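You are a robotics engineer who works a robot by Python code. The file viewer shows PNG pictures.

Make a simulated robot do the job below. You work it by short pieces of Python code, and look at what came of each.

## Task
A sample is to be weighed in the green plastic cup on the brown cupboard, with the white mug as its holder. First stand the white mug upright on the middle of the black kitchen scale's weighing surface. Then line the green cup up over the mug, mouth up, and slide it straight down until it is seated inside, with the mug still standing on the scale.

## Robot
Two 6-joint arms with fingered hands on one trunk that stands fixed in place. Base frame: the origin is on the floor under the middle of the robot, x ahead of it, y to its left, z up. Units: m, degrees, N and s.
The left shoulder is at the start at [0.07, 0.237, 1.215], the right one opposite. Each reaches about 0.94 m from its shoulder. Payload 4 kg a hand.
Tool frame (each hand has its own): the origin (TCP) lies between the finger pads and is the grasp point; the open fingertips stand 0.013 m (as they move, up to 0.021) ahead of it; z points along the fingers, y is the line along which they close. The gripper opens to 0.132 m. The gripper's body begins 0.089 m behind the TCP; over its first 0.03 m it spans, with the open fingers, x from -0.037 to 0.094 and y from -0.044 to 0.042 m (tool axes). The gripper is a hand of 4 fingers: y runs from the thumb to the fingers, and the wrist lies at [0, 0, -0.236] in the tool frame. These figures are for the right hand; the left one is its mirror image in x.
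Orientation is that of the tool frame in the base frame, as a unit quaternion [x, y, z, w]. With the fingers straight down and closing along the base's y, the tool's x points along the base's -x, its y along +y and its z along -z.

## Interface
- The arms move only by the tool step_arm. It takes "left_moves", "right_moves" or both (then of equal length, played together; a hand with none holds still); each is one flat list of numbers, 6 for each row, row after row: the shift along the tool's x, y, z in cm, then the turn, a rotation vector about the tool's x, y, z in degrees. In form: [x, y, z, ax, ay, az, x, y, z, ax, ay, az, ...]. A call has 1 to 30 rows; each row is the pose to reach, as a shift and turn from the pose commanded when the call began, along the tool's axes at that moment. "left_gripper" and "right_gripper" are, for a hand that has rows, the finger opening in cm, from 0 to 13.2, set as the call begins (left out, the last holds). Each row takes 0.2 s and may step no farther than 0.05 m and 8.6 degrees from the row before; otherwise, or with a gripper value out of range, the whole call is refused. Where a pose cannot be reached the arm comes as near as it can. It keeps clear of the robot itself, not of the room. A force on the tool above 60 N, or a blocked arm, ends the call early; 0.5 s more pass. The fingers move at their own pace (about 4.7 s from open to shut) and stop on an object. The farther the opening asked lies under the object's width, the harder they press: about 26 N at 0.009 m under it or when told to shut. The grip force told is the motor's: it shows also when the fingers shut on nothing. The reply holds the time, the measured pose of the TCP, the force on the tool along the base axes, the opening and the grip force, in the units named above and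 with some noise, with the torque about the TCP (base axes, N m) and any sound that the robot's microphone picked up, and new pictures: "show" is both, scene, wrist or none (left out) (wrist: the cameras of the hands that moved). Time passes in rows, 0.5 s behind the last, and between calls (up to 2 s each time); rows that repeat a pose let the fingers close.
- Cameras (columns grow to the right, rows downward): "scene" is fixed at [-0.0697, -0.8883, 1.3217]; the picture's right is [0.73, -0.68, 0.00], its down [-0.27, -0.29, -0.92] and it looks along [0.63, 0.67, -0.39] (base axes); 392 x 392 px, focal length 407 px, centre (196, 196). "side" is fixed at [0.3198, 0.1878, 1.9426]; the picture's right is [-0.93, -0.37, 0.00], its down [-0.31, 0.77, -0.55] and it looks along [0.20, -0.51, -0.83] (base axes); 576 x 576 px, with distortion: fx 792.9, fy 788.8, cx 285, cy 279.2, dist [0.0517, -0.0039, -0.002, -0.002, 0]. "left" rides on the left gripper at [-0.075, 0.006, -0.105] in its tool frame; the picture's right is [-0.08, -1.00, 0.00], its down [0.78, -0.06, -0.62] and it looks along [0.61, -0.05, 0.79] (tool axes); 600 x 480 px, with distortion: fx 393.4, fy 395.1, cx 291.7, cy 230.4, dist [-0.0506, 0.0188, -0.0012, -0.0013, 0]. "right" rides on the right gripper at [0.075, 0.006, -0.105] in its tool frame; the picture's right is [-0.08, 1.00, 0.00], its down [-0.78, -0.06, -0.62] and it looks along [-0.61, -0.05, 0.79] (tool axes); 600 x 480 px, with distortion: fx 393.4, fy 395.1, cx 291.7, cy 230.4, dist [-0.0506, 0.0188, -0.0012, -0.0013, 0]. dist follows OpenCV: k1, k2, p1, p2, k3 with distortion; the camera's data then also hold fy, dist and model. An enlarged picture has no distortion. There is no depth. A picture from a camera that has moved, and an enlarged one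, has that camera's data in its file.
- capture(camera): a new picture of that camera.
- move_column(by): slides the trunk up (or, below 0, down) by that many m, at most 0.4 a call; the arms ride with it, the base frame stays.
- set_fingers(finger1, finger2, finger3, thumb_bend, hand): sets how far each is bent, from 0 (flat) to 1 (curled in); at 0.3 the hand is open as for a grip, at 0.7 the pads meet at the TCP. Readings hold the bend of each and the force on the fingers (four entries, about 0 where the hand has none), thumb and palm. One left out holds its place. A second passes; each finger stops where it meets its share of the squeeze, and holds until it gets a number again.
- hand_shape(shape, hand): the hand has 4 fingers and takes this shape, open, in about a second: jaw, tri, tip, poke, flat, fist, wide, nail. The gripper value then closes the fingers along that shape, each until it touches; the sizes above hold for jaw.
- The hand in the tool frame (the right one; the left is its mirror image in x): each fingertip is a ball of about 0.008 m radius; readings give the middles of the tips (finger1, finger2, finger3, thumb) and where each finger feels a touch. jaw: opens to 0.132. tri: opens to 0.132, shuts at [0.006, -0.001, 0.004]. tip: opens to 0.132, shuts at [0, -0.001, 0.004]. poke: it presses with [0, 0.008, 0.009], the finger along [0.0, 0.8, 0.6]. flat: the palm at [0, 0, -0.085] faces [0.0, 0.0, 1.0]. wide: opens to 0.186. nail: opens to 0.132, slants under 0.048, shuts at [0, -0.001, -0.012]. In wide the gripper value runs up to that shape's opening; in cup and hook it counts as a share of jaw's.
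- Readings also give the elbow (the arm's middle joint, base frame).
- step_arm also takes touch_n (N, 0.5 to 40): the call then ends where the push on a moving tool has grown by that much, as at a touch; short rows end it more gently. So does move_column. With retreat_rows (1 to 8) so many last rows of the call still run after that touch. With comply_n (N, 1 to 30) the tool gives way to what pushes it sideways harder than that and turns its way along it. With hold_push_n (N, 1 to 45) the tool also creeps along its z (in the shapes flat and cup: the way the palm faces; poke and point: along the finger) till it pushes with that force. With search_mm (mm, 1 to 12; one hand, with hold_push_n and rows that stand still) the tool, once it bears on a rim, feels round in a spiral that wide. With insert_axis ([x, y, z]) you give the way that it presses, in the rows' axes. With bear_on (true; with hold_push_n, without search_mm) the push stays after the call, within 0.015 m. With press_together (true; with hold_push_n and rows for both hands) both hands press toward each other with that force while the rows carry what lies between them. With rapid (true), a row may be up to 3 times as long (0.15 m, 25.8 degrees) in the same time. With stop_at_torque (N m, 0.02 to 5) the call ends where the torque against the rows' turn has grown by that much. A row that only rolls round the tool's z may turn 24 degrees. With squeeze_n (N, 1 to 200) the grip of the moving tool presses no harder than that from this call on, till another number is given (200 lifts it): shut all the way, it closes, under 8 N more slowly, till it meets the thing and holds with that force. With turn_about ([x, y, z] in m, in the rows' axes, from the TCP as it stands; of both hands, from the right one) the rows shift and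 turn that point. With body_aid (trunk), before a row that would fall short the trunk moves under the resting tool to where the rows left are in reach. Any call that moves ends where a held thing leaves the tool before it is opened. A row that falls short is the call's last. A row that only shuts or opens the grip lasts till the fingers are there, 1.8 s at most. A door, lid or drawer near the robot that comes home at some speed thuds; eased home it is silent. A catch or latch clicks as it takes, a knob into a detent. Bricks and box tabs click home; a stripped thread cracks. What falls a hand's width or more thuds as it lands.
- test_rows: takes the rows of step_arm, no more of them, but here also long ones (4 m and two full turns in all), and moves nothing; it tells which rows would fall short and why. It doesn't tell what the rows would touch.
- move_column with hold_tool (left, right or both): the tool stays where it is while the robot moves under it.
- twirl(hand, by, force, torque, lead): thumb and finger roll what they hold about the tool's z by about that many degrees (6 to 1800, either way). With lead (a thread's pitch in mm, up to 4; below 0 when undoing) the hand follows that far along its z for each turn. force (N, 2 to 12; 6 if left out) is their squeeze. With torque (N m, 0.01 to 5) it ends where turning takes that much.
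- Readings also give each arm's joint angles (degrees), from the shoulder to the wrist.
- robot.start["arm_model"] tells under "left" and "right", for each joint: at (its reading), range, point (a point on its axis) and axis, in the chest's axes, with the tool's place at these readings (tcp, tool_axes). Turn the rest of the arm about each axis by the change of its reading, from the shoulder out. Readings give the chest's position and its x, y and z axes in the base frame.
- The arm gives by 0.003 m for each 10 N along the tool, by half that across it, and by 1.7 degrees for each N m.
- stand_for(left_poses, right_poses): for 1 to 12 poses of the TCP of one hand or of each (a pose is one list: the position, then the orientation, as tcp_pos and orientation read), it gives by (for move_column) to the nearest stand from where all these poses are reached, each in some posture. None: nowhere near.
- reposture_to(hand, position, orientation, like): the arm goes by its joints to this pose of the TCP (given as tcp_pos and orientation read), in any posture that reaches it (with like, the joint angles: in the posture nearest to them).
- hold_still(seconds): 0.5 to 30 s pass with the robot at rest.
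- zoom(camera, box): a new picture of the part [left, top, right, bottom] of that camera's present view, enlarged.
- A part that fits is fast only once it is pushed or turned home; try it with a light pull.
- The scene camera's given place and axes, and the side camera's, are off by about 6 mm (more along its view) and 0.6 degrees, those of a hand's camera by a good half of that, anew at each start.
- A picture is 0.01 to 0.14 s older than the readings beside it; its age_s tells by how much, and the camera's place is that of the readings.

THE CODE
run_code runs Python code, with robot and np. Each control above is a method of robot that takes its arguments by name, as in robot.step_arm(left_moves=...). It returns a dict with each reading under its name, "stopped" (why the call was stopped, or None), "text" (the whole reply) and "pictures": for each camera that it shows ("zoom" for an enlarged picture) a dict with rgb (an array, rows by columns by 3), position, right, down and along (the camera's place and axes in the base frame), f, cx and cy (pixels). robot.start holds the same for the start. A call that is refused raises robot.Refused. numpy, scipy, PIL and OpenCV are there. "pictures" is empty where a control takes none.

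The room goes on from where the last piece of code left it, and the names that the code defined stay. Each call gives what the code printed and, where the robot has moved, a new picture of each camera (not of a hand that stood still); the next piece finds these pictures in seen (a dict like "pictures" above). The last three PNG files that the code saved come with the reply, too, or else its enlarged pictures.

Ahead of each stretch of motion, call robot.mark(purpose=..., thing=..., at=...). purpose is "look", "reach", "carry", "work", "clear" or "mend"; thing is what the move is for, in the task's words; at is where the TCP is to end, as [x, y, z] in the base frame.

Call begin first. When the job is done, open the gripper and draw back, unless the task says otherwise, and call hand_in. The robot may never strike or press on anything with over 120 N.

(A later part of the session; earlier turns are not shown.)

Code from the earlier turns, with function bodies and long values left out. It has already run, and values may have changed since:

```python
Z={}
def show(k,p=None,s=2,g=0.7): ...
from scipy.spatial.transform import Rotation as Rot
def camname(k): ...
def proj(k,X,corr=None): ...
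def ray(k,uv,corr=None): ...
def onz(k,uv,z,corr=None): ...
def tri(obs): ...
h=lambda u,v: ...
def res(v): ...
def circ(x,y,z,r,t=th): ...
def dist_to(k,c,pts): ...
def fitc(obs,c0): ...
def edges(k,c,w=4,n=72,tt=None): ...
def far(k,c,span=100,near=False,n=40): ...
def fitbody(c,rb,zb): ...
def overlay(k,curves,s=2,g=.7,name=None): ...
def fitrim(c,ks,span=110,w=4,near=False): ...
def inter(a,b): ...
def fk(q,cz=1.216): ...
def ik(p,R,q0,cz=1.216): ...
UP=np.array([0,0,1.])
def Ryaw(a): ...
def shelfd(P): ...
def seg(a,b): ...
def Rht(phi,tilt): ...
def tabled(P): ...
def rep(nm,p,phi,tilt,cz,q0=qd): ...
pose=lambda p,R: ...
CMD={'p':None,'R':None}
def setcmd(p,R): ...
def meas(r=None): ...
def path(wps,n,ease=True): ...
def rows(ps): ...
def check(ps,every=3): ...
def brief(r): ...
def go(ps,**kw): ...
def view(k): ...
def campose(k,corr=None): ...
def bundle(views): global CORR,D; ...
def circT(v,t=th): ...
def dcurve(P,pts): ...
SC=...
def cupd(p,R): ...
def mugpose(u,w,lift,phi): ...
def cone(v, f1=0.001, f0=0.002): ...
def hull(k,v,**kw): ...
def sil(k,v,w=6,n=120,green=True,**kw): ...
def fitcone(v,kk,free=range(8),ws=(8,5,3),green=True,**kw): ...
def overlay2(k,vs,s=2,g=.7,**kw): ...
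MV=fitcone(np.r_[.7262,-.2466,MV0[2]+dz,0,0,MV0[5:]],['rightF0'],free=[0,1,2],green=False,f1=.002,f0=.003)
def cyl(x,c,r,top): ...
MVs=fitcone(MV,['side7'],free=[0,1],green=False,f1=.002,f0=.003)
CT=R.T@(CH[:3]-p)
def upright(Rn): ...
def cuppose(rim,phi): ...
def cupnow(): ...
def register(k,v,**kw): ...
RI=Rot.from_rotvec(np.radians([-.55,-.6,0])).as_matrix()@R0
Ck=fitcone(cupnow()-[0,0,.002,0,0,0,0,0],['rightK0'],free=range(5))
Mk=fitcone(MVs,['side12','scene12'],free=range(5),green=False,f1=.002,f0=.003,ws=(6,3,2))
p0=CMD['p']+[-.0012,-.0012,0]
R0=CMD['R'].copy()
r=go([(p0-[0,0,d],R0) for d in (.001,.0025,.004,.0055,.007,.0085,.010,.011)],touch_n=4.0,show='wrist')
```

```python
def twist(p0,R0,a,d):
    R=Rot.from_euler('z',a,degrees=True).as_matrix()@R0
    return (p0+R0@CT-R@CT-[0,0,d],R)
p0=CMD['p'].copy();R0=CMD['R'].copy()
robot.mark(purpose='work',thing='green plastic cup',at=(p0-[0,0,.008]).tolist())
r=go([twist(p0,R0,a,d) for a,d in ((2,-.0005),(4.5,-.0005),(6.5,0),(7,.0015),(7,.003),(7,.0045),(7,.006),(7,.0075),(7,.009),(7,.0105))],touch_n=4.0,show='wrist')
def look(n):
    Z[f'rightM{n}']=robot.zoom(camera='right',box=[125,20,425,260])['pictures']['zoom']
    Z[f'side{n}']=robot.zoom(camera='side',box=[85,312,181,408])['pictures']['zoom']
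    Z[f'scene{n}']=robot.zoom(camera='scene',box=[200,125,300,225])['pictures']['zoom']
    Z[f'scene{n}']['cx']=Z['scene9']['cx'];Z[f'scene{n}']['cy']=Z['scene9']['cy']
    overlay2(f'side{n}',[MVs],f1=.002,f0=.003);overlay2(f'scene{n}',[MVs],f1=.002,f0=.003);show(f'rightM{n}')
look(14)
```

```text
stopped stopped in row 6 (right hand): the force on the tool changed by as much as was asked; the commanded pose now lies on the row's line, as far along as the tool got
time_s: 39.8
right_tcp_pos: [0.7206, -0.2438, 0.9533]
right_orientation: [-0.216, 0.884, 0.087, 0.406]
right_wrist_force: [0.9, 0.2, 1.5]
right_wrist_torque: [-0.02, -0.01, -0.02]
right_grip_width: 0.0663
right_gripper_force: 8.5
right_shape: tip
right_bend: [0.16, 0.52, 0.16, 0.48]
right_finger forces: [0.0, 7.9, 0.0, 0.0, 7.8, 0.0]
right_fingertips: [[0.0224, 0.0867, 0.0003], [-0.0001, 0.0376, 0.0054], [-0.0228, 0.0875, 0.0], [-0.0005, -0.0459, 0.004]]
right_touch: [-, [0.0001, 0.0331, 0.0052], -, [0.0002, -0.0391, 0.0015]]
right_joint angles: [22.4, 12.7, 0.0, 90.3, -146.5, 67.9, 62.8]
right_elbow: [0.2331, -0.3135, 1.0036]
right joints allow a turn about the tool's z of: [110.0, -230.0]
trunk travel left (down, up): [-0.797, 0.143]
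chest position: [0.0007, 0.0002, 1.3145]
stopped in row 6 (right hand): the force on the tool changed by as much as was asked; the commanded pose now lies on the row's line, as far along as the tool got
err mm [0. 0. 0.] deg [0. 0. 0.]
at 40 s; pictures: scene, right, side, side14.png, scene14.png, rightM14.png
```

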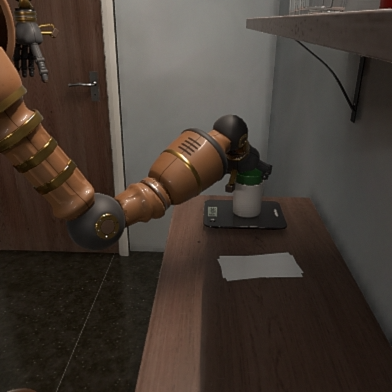

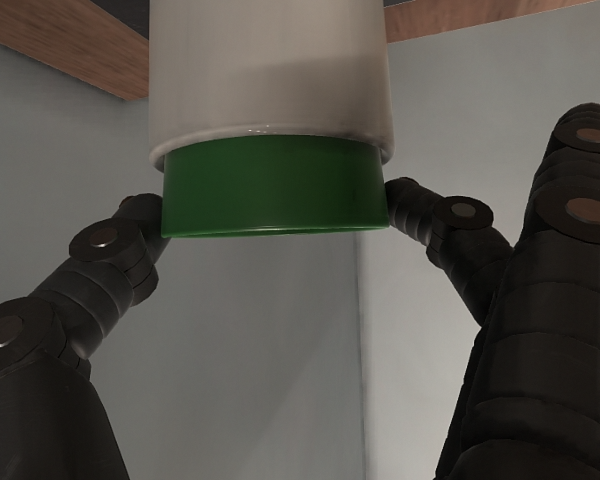

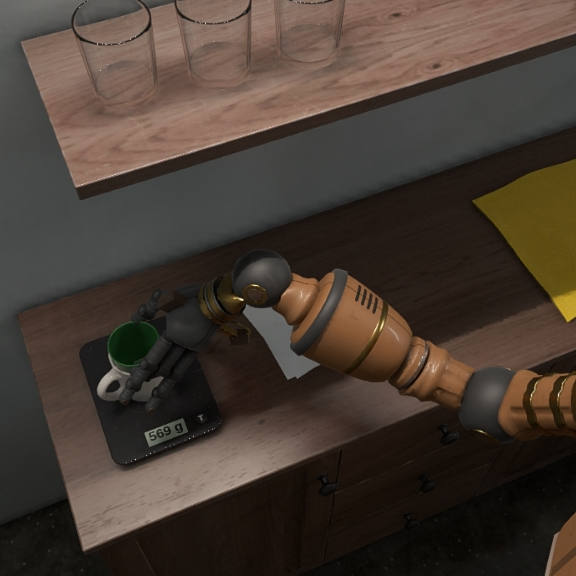

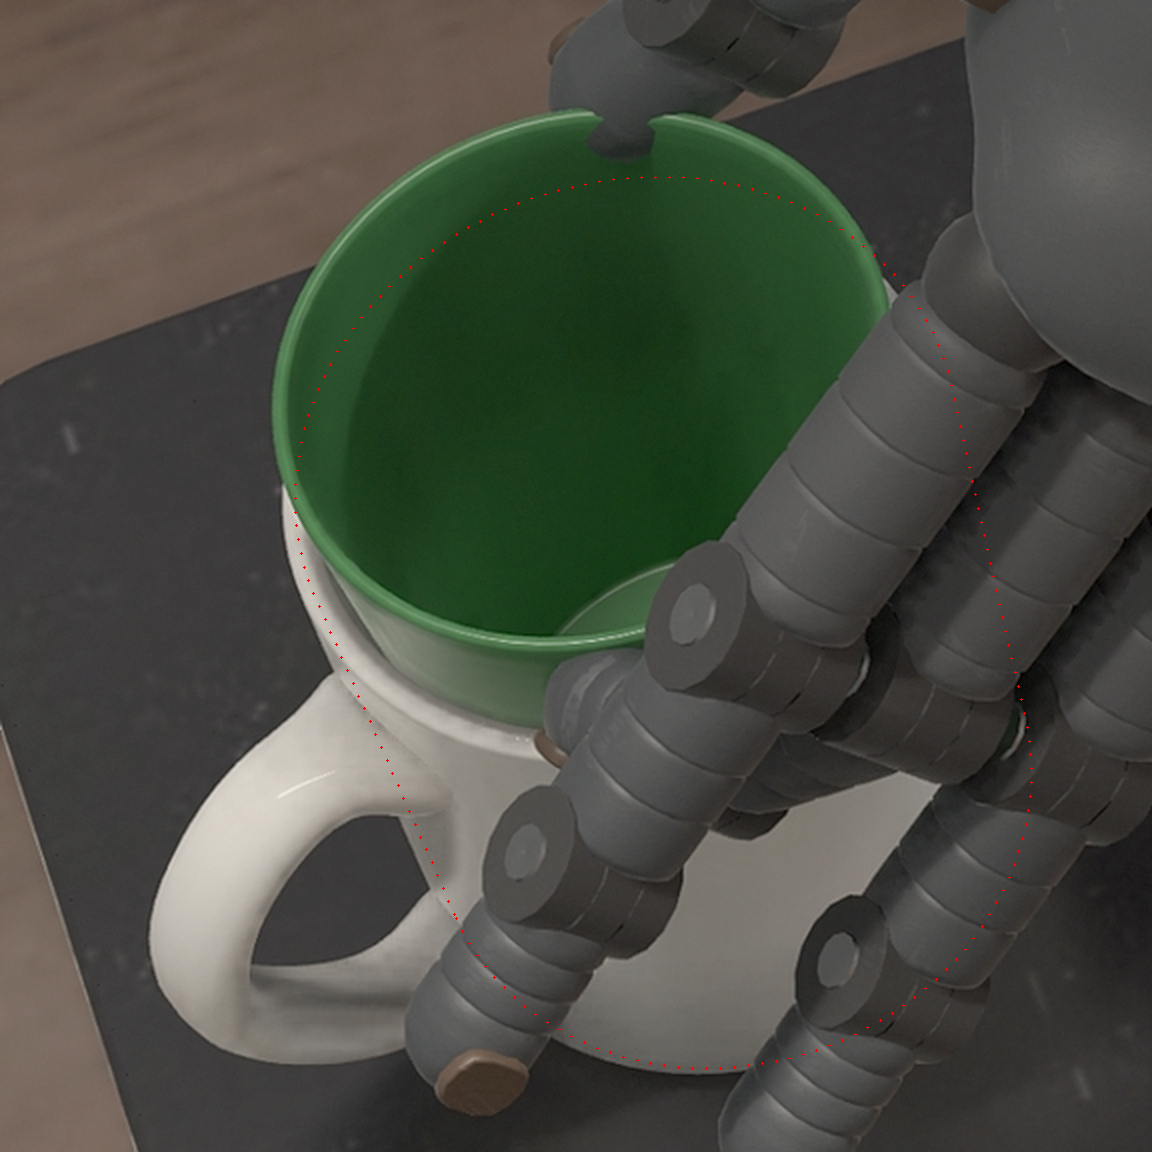

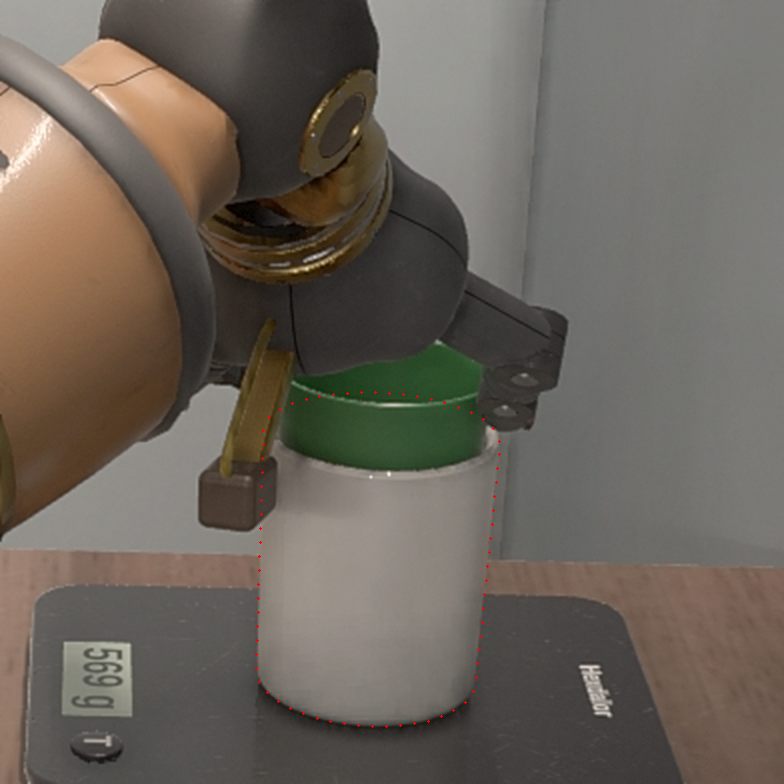

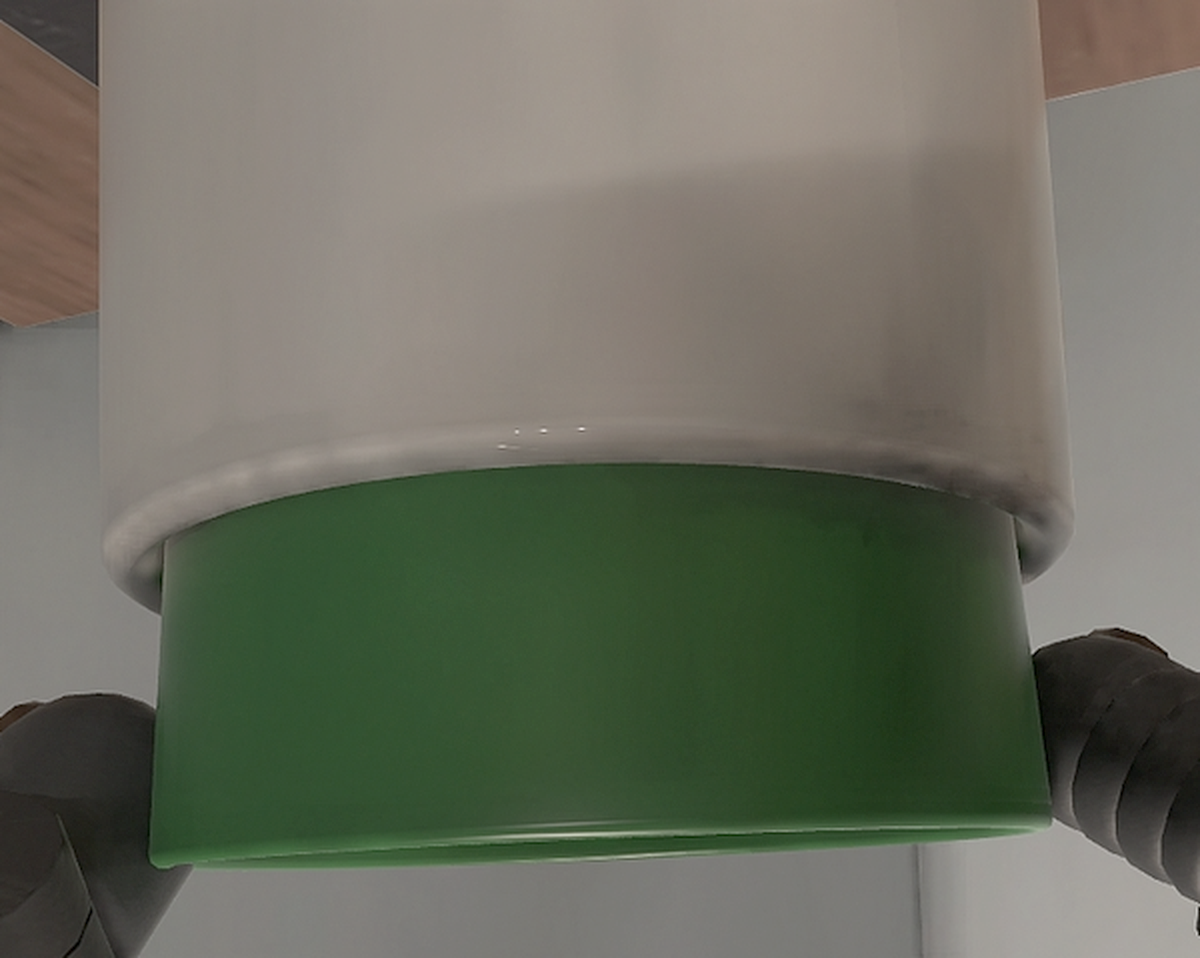

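```python
p0=CMD['p'].copy();R0=CMD['R'].copy()
robot.mark(purpose='work',thing='green plastic cup',at=(p0-[0,0,.005]).tolist())
r=go([twist(p0,R0,a,d) for a,d in ((-2,-.0005),(-4.5,-.0005),(-6.5,0),(-7,.0015),(-7,.003),(-7,.0045),(-7,.006),(-7,.0075),(-7,.009),(-7,.0105))],touch_n=6.0,show='wrist')
look(15)
```

```text
stopped stopped in row 8 (right hand): the force on the tool changed by as much as was asked; the commanded pose now lies on the row's line, as far along as the tool got
time_s: 41.8
right_tcp_pos: [0.7188, -0.2431, 0.9515]
right_orientation: [-0.164, 0.894, 0.063, 0.412]
right_wrist_force: [-0.2, -0.5, 3.0]
right_wrist_torque: [0.01, -0.01, 0.02]
right_grip_width: 0.0662
right_gripper_force: 7.4
right_shape: tip
right_bend: [0.16, 0.52, 0.16, 0.48]
right_finger forces: [0.0, 7.9, 0.0, 0.0, 8.6, 0.1]
right_fingertips: [[0.0224, 0.0867, 0.0003], [-0.0001, 0.0376, 0.0054], [-0.0228, 0.0875, 0.0], [-0.0005, -0.0459, 0.004]]
right_touch: [-, [-0.0002, 0.0315, 0.0054], -, [-0.0001, -0.0386, 0.0004]]
right_joint angles: [20.9, 10.1, 0.0, 93.0, -154.5, 66.9, 69.9]
right_elbow: [0.224, -0.2972, 0.9953]
right joints allow a turn about the tool's z of: [100.0, -240.0]
trunk travel left (down, up): [-0.797, 0.143]
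chest position: [0.0005, 0.0001, 1.3145]
stopped in row 8 (right hand): the force on the tool changed by as much as was asked; the commanded pose now lies on the row's line, as far along as the tool got
err mm [0. 0. 0.] deg [0. 0. 0.]
at 42 s; pictures: scene, right, side, side15.png, scene15.png, rightM15.png
```

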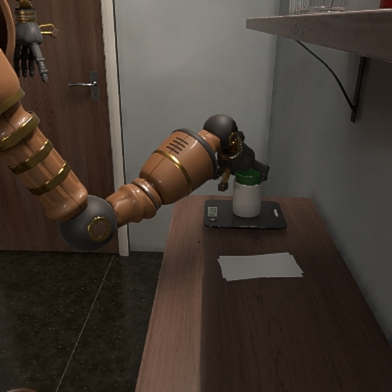

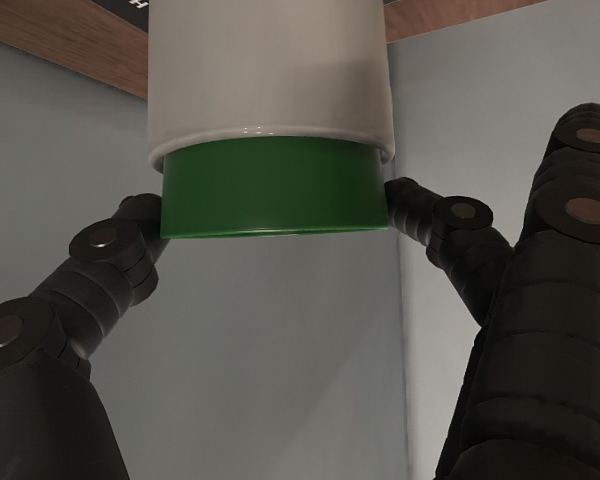

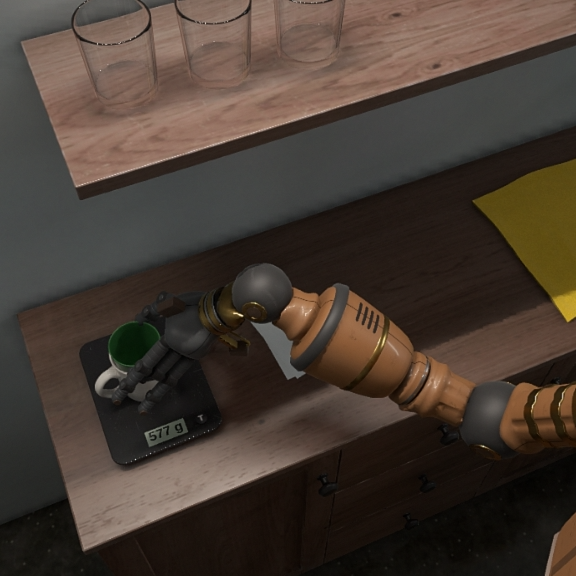

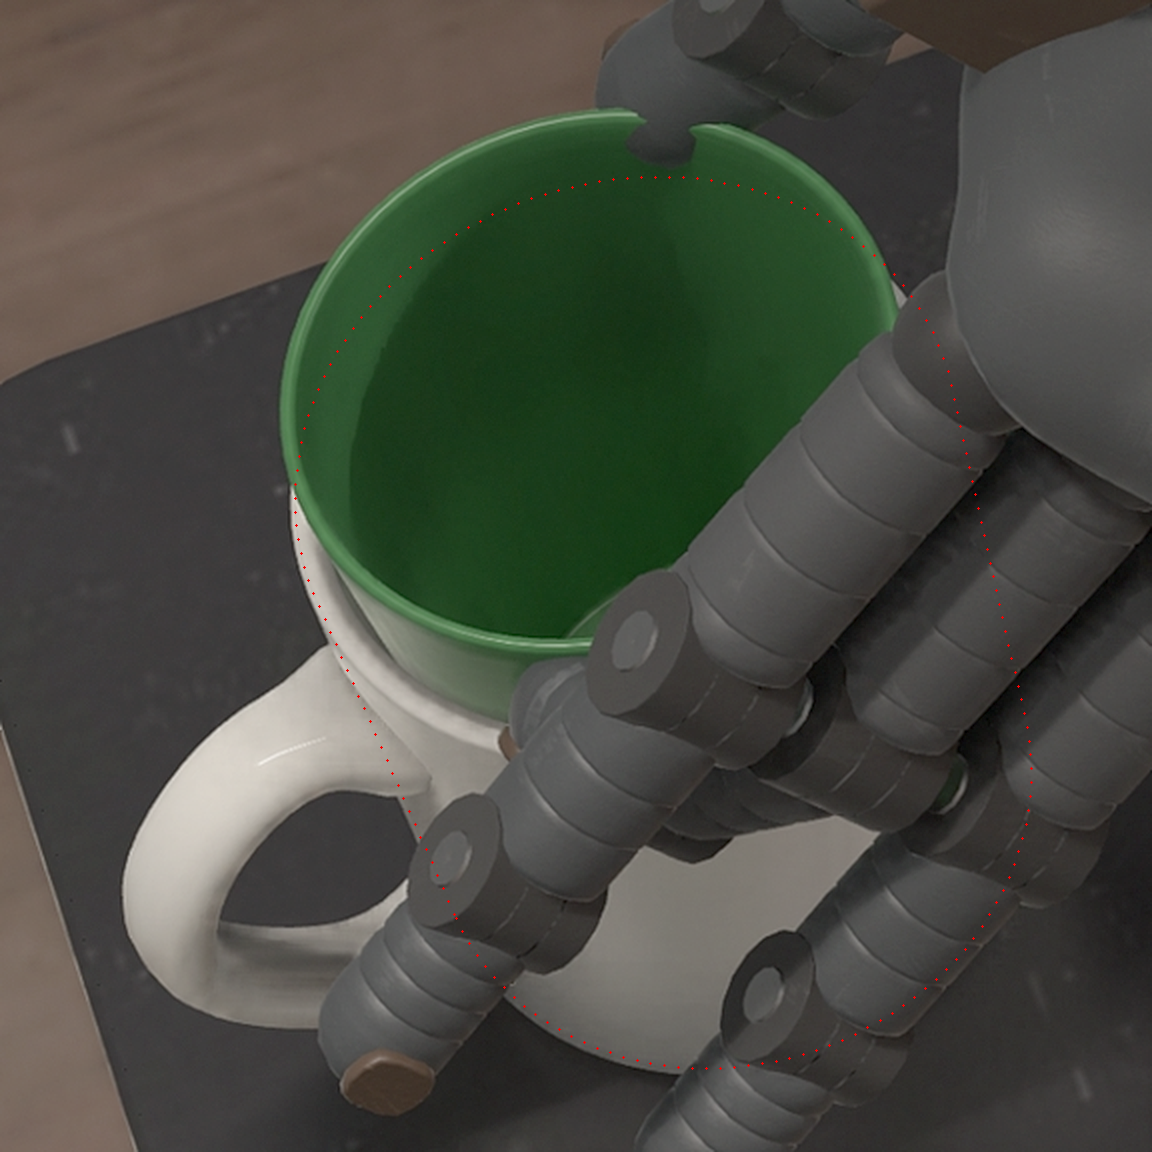

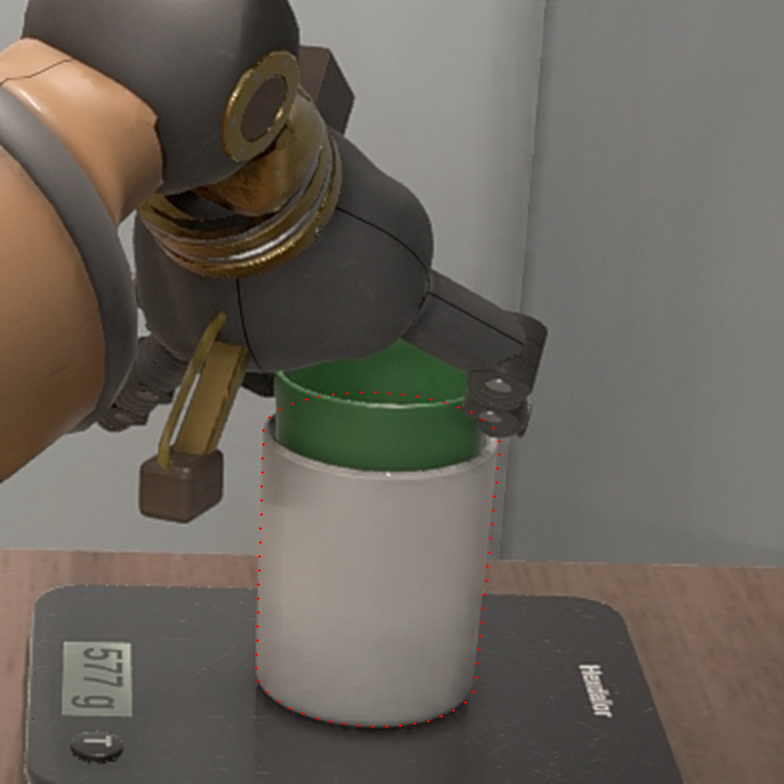

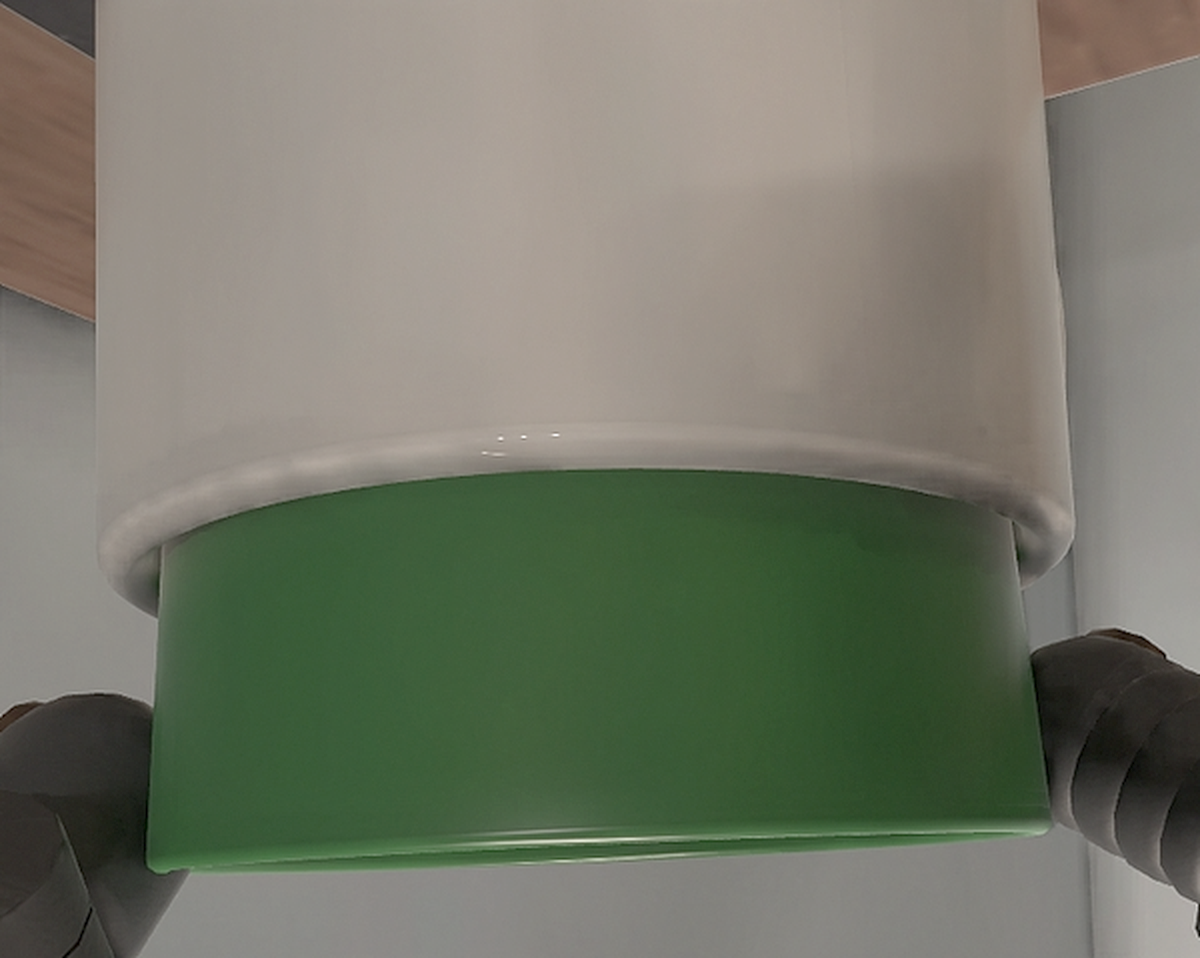

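```python
p0=CMD['p'].copy();R0=CMD['R'].copy()
hv=np.array([np.cos(np.radians(20)),np.sin(np.radians(20)),0])
pe=p0-.13*hv+.07*UP
ps=[(p0,R0)]*4+path([(p0-.035*hv+.03*UP,R0),(pe,R0)],9)
check(ps,3)
assert robot.test_rows(right_moves=rows(ps))['text'].startswith('every row')
robot.mark(purpose='clear',thing='green plastic cup',at=pe.tolist())
r=go(ps,right_gripper=13.2,show='wrist')
Z['side16']=robot.zoom(camera='side',box=[60,300,240,480])['pictures']['zoom']
Z['scene16']=robot.zoom(camera='scene',box=[195,150,295,250])['pictures']['zoom']
Z['rightN0']=r['pictures']['right']
Mf=fitcone(MVs,['side16'],free=[0,1],green=False,f1=.002,f0=.003,ws=(4,2));print('mug',Mf,'from scale centre',Mf[:2]-SC.mean(0))
for k in ['side16','scene16','rightN0']: show(k)
```

```text
0 [ 0.719 -0.243  0.952] [  21.   10.    0.   93. -155.   67.   70.] e0.000 shelf 0.203 table 0.202 step 0.000 0.0
3 [ 0.719 -0.243  0.952] [  21.   10.    0.   93. -155.   67.   70.] e0.000 shelf 0.203 table 0.202 step 0.000 0.0
6 [ 0.69  -0.253  0.978] [  18.   14.    0.  101. -152.   71.   73.] e0.000 shelf 0.181 table 0.199 step 0.019 0.0
9 [ 0.634 -0.274  1.01 ] [  12.   23.    0.  114. -147.   75.   81.] e0.000 shelf 0.165 table 0.198 step 0.022 0.0
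12 [ 0.597 -0.288  1.022] [   6.   32.    0.  121. -142.   73.   88.] e0.000 shelf 0.166 table 0.209 step 0.008 0.0
every row is in reach
right fingertips at the last pose, as now bent (base frame): [[0.554, -0.212, 1.001], [0.588, -0.251, 1.016], [0.582, -0.201, 1.036], [0.616, -0.33, 1.019]]
stopped None
time_s: 46.8
right_tcp_pos: [0.5955, -0.2899, 1.0205]
right_orientation: [-0.163, 0.894, 0.062, 0.412]
right_wrist_force: [0.0, -1.1, 0.5]
right_wrist_torque: [0.01, 0.03, 0.01]
right_grip_width: 0.1309
right_gripper_force: 0.0
right_shape: tip
right_bend: [0.01, 0.3, 0.02, 0.3]
right_finger forces: [0.0, 0.0, 0.0, 0.0, 0.0, 0.1]
right_fingertips: [[0.0235, 0.1027, -0.0115], [0.0, 0.0739, 0.0049], [-0.0233, 0.0995, -0.0099], [0.0003, -0.0759, 0.0025]]
right_joint angles: [6.3, 31.7, 0.0, 121.0, -141.7, 72.8, 87.9]
right_elbow: [0.1343, -0.4275, 1.0149]
right joints allow a turn about the tool's z of: [80.0, -260.0]
trunk travel left (down, up): [-0.797, 0.143]
chest position: [-0.0015, -0.0006, 1.3141]
err mm [-1.14   -2.3374 -1.    ] deg [-0.0553 -0.0116 -0.1497]
{'side16': 82} med 0.31699375629003157
mug [ 0.7264 -0.2477  0.9349  0.      0.      0.0399  0.0381  0.0936] from scale centre [ 0.0065 -0.0067]
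at 47 s; pictures: scene, right, side, side16.png, scene16.png, rightN0.png
```

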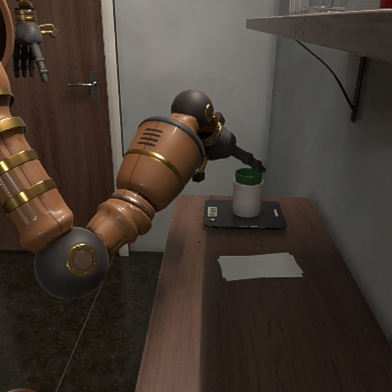

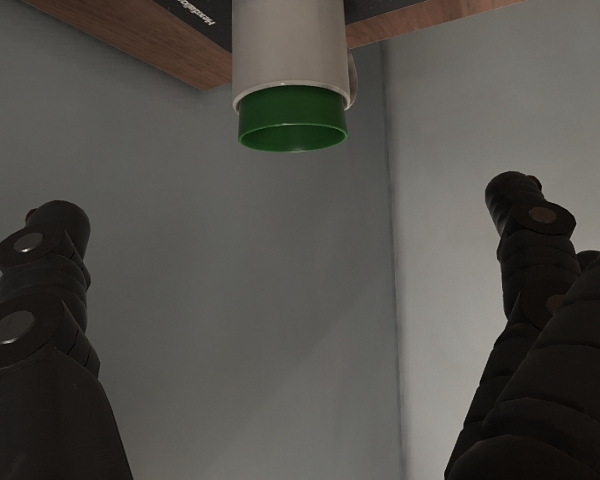

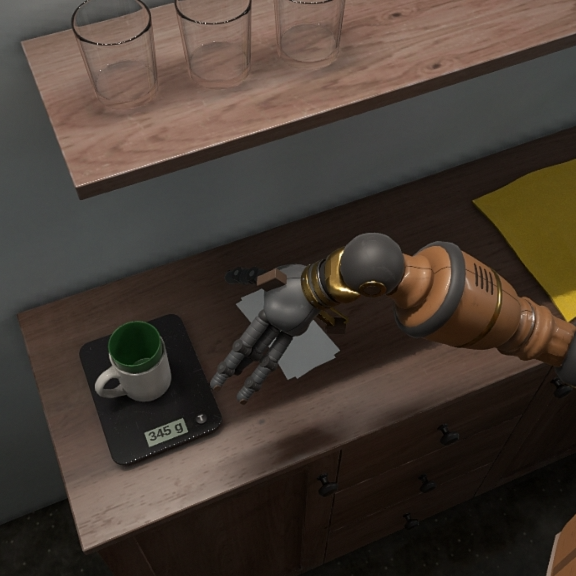

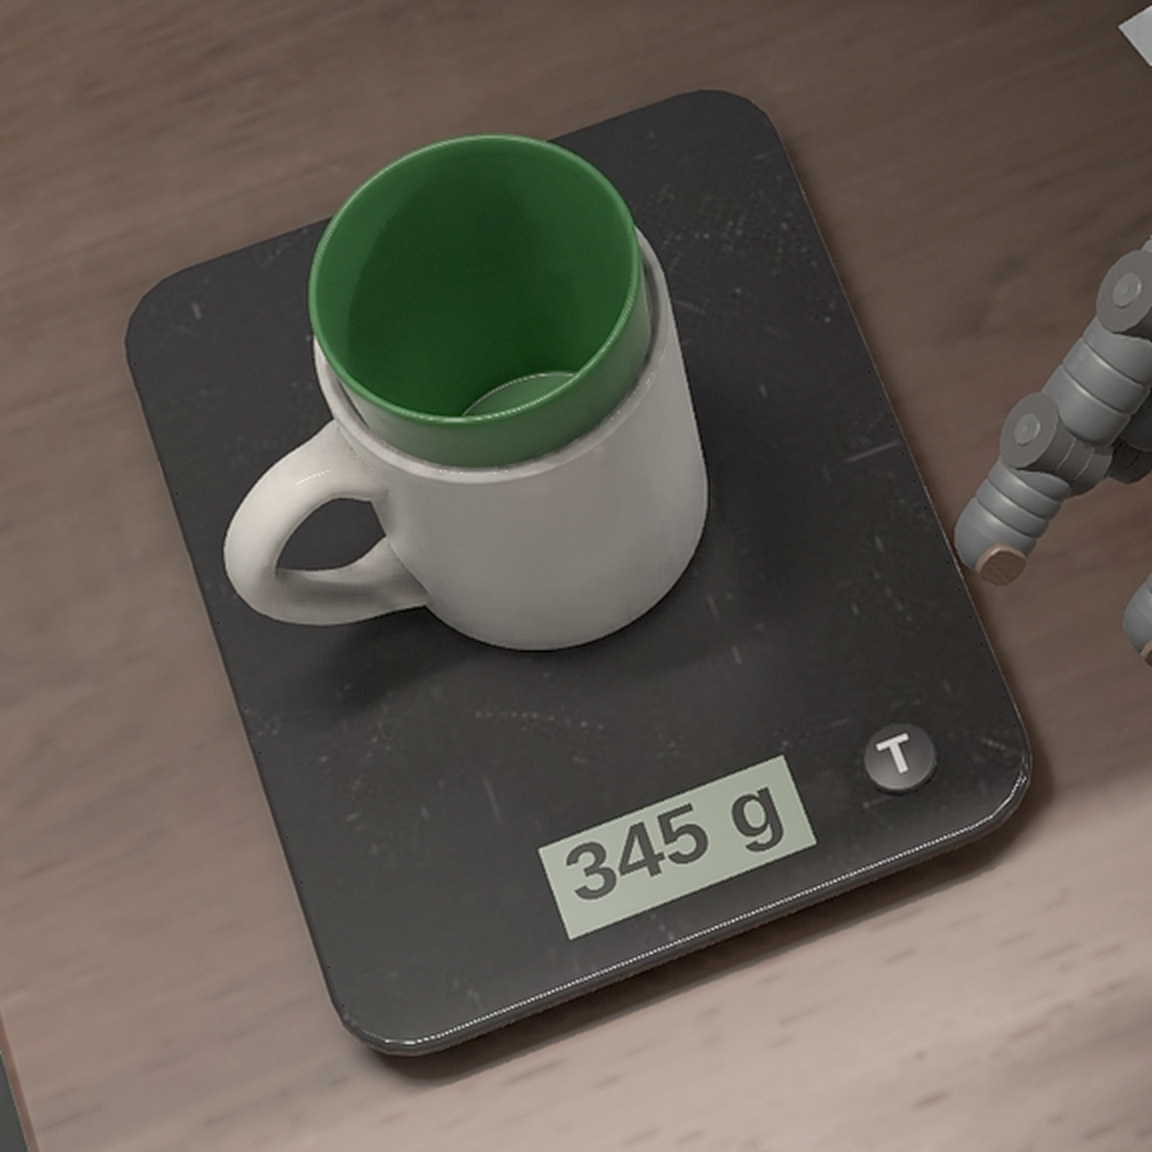

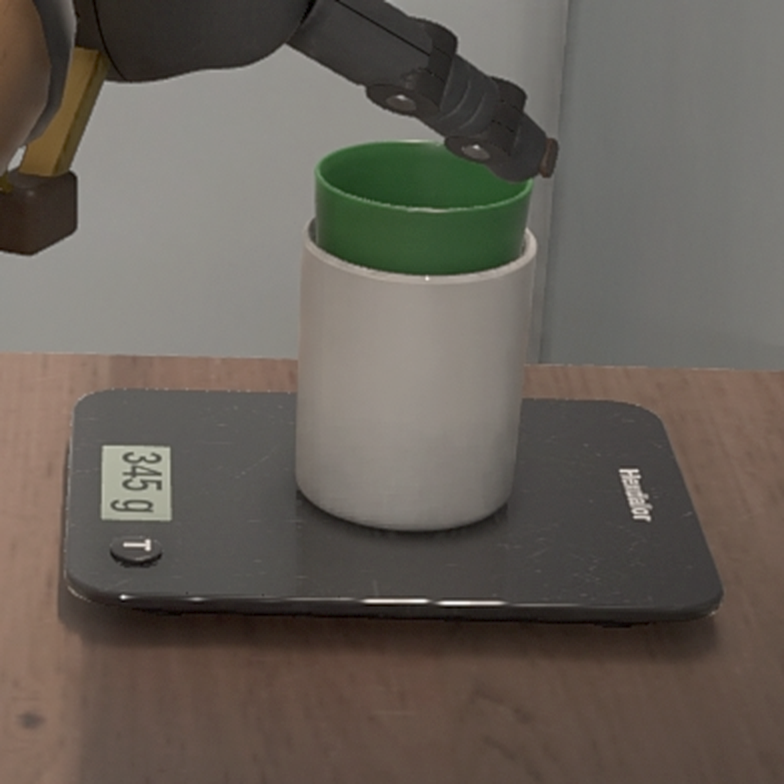

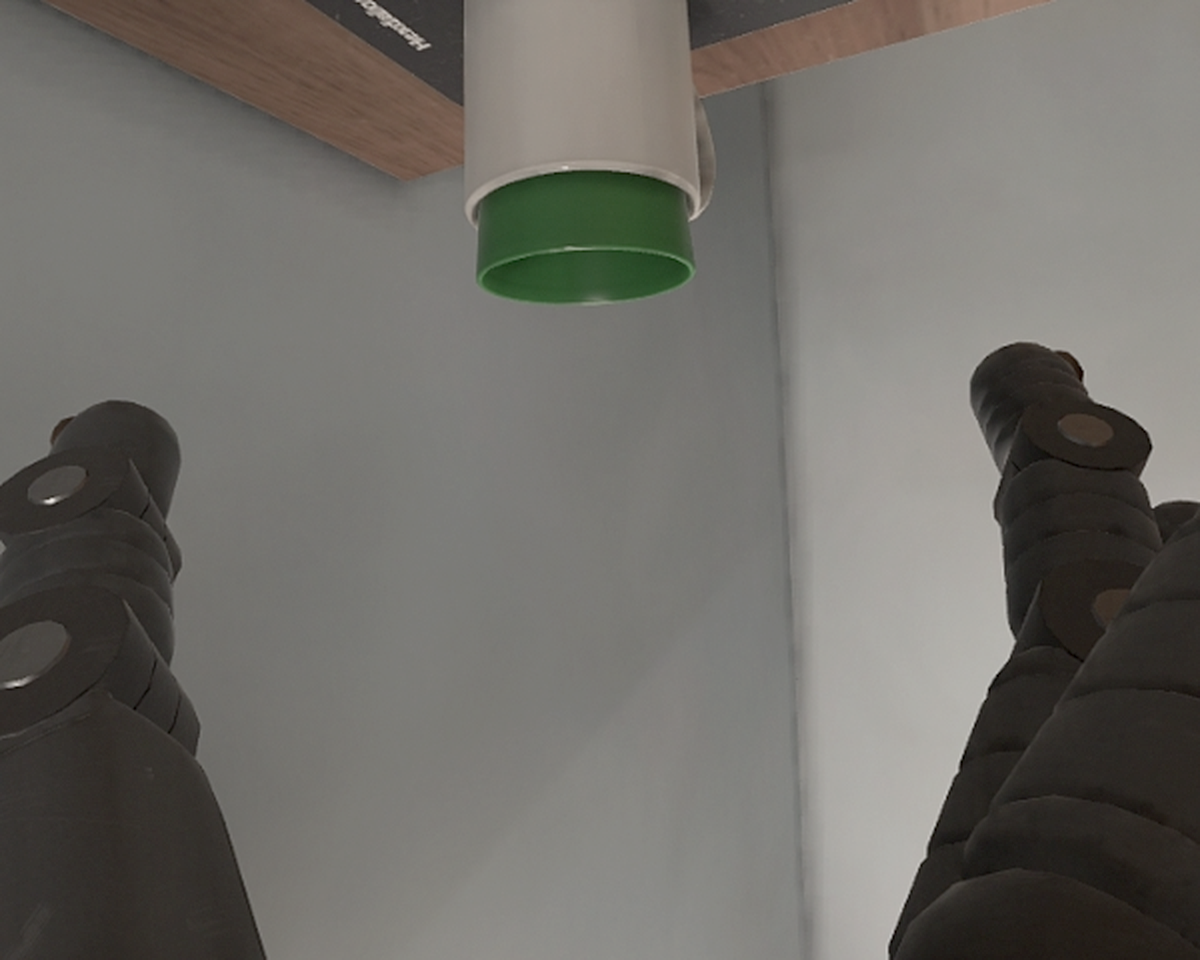

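Request:
hand_in()

```text
Handed in.
```

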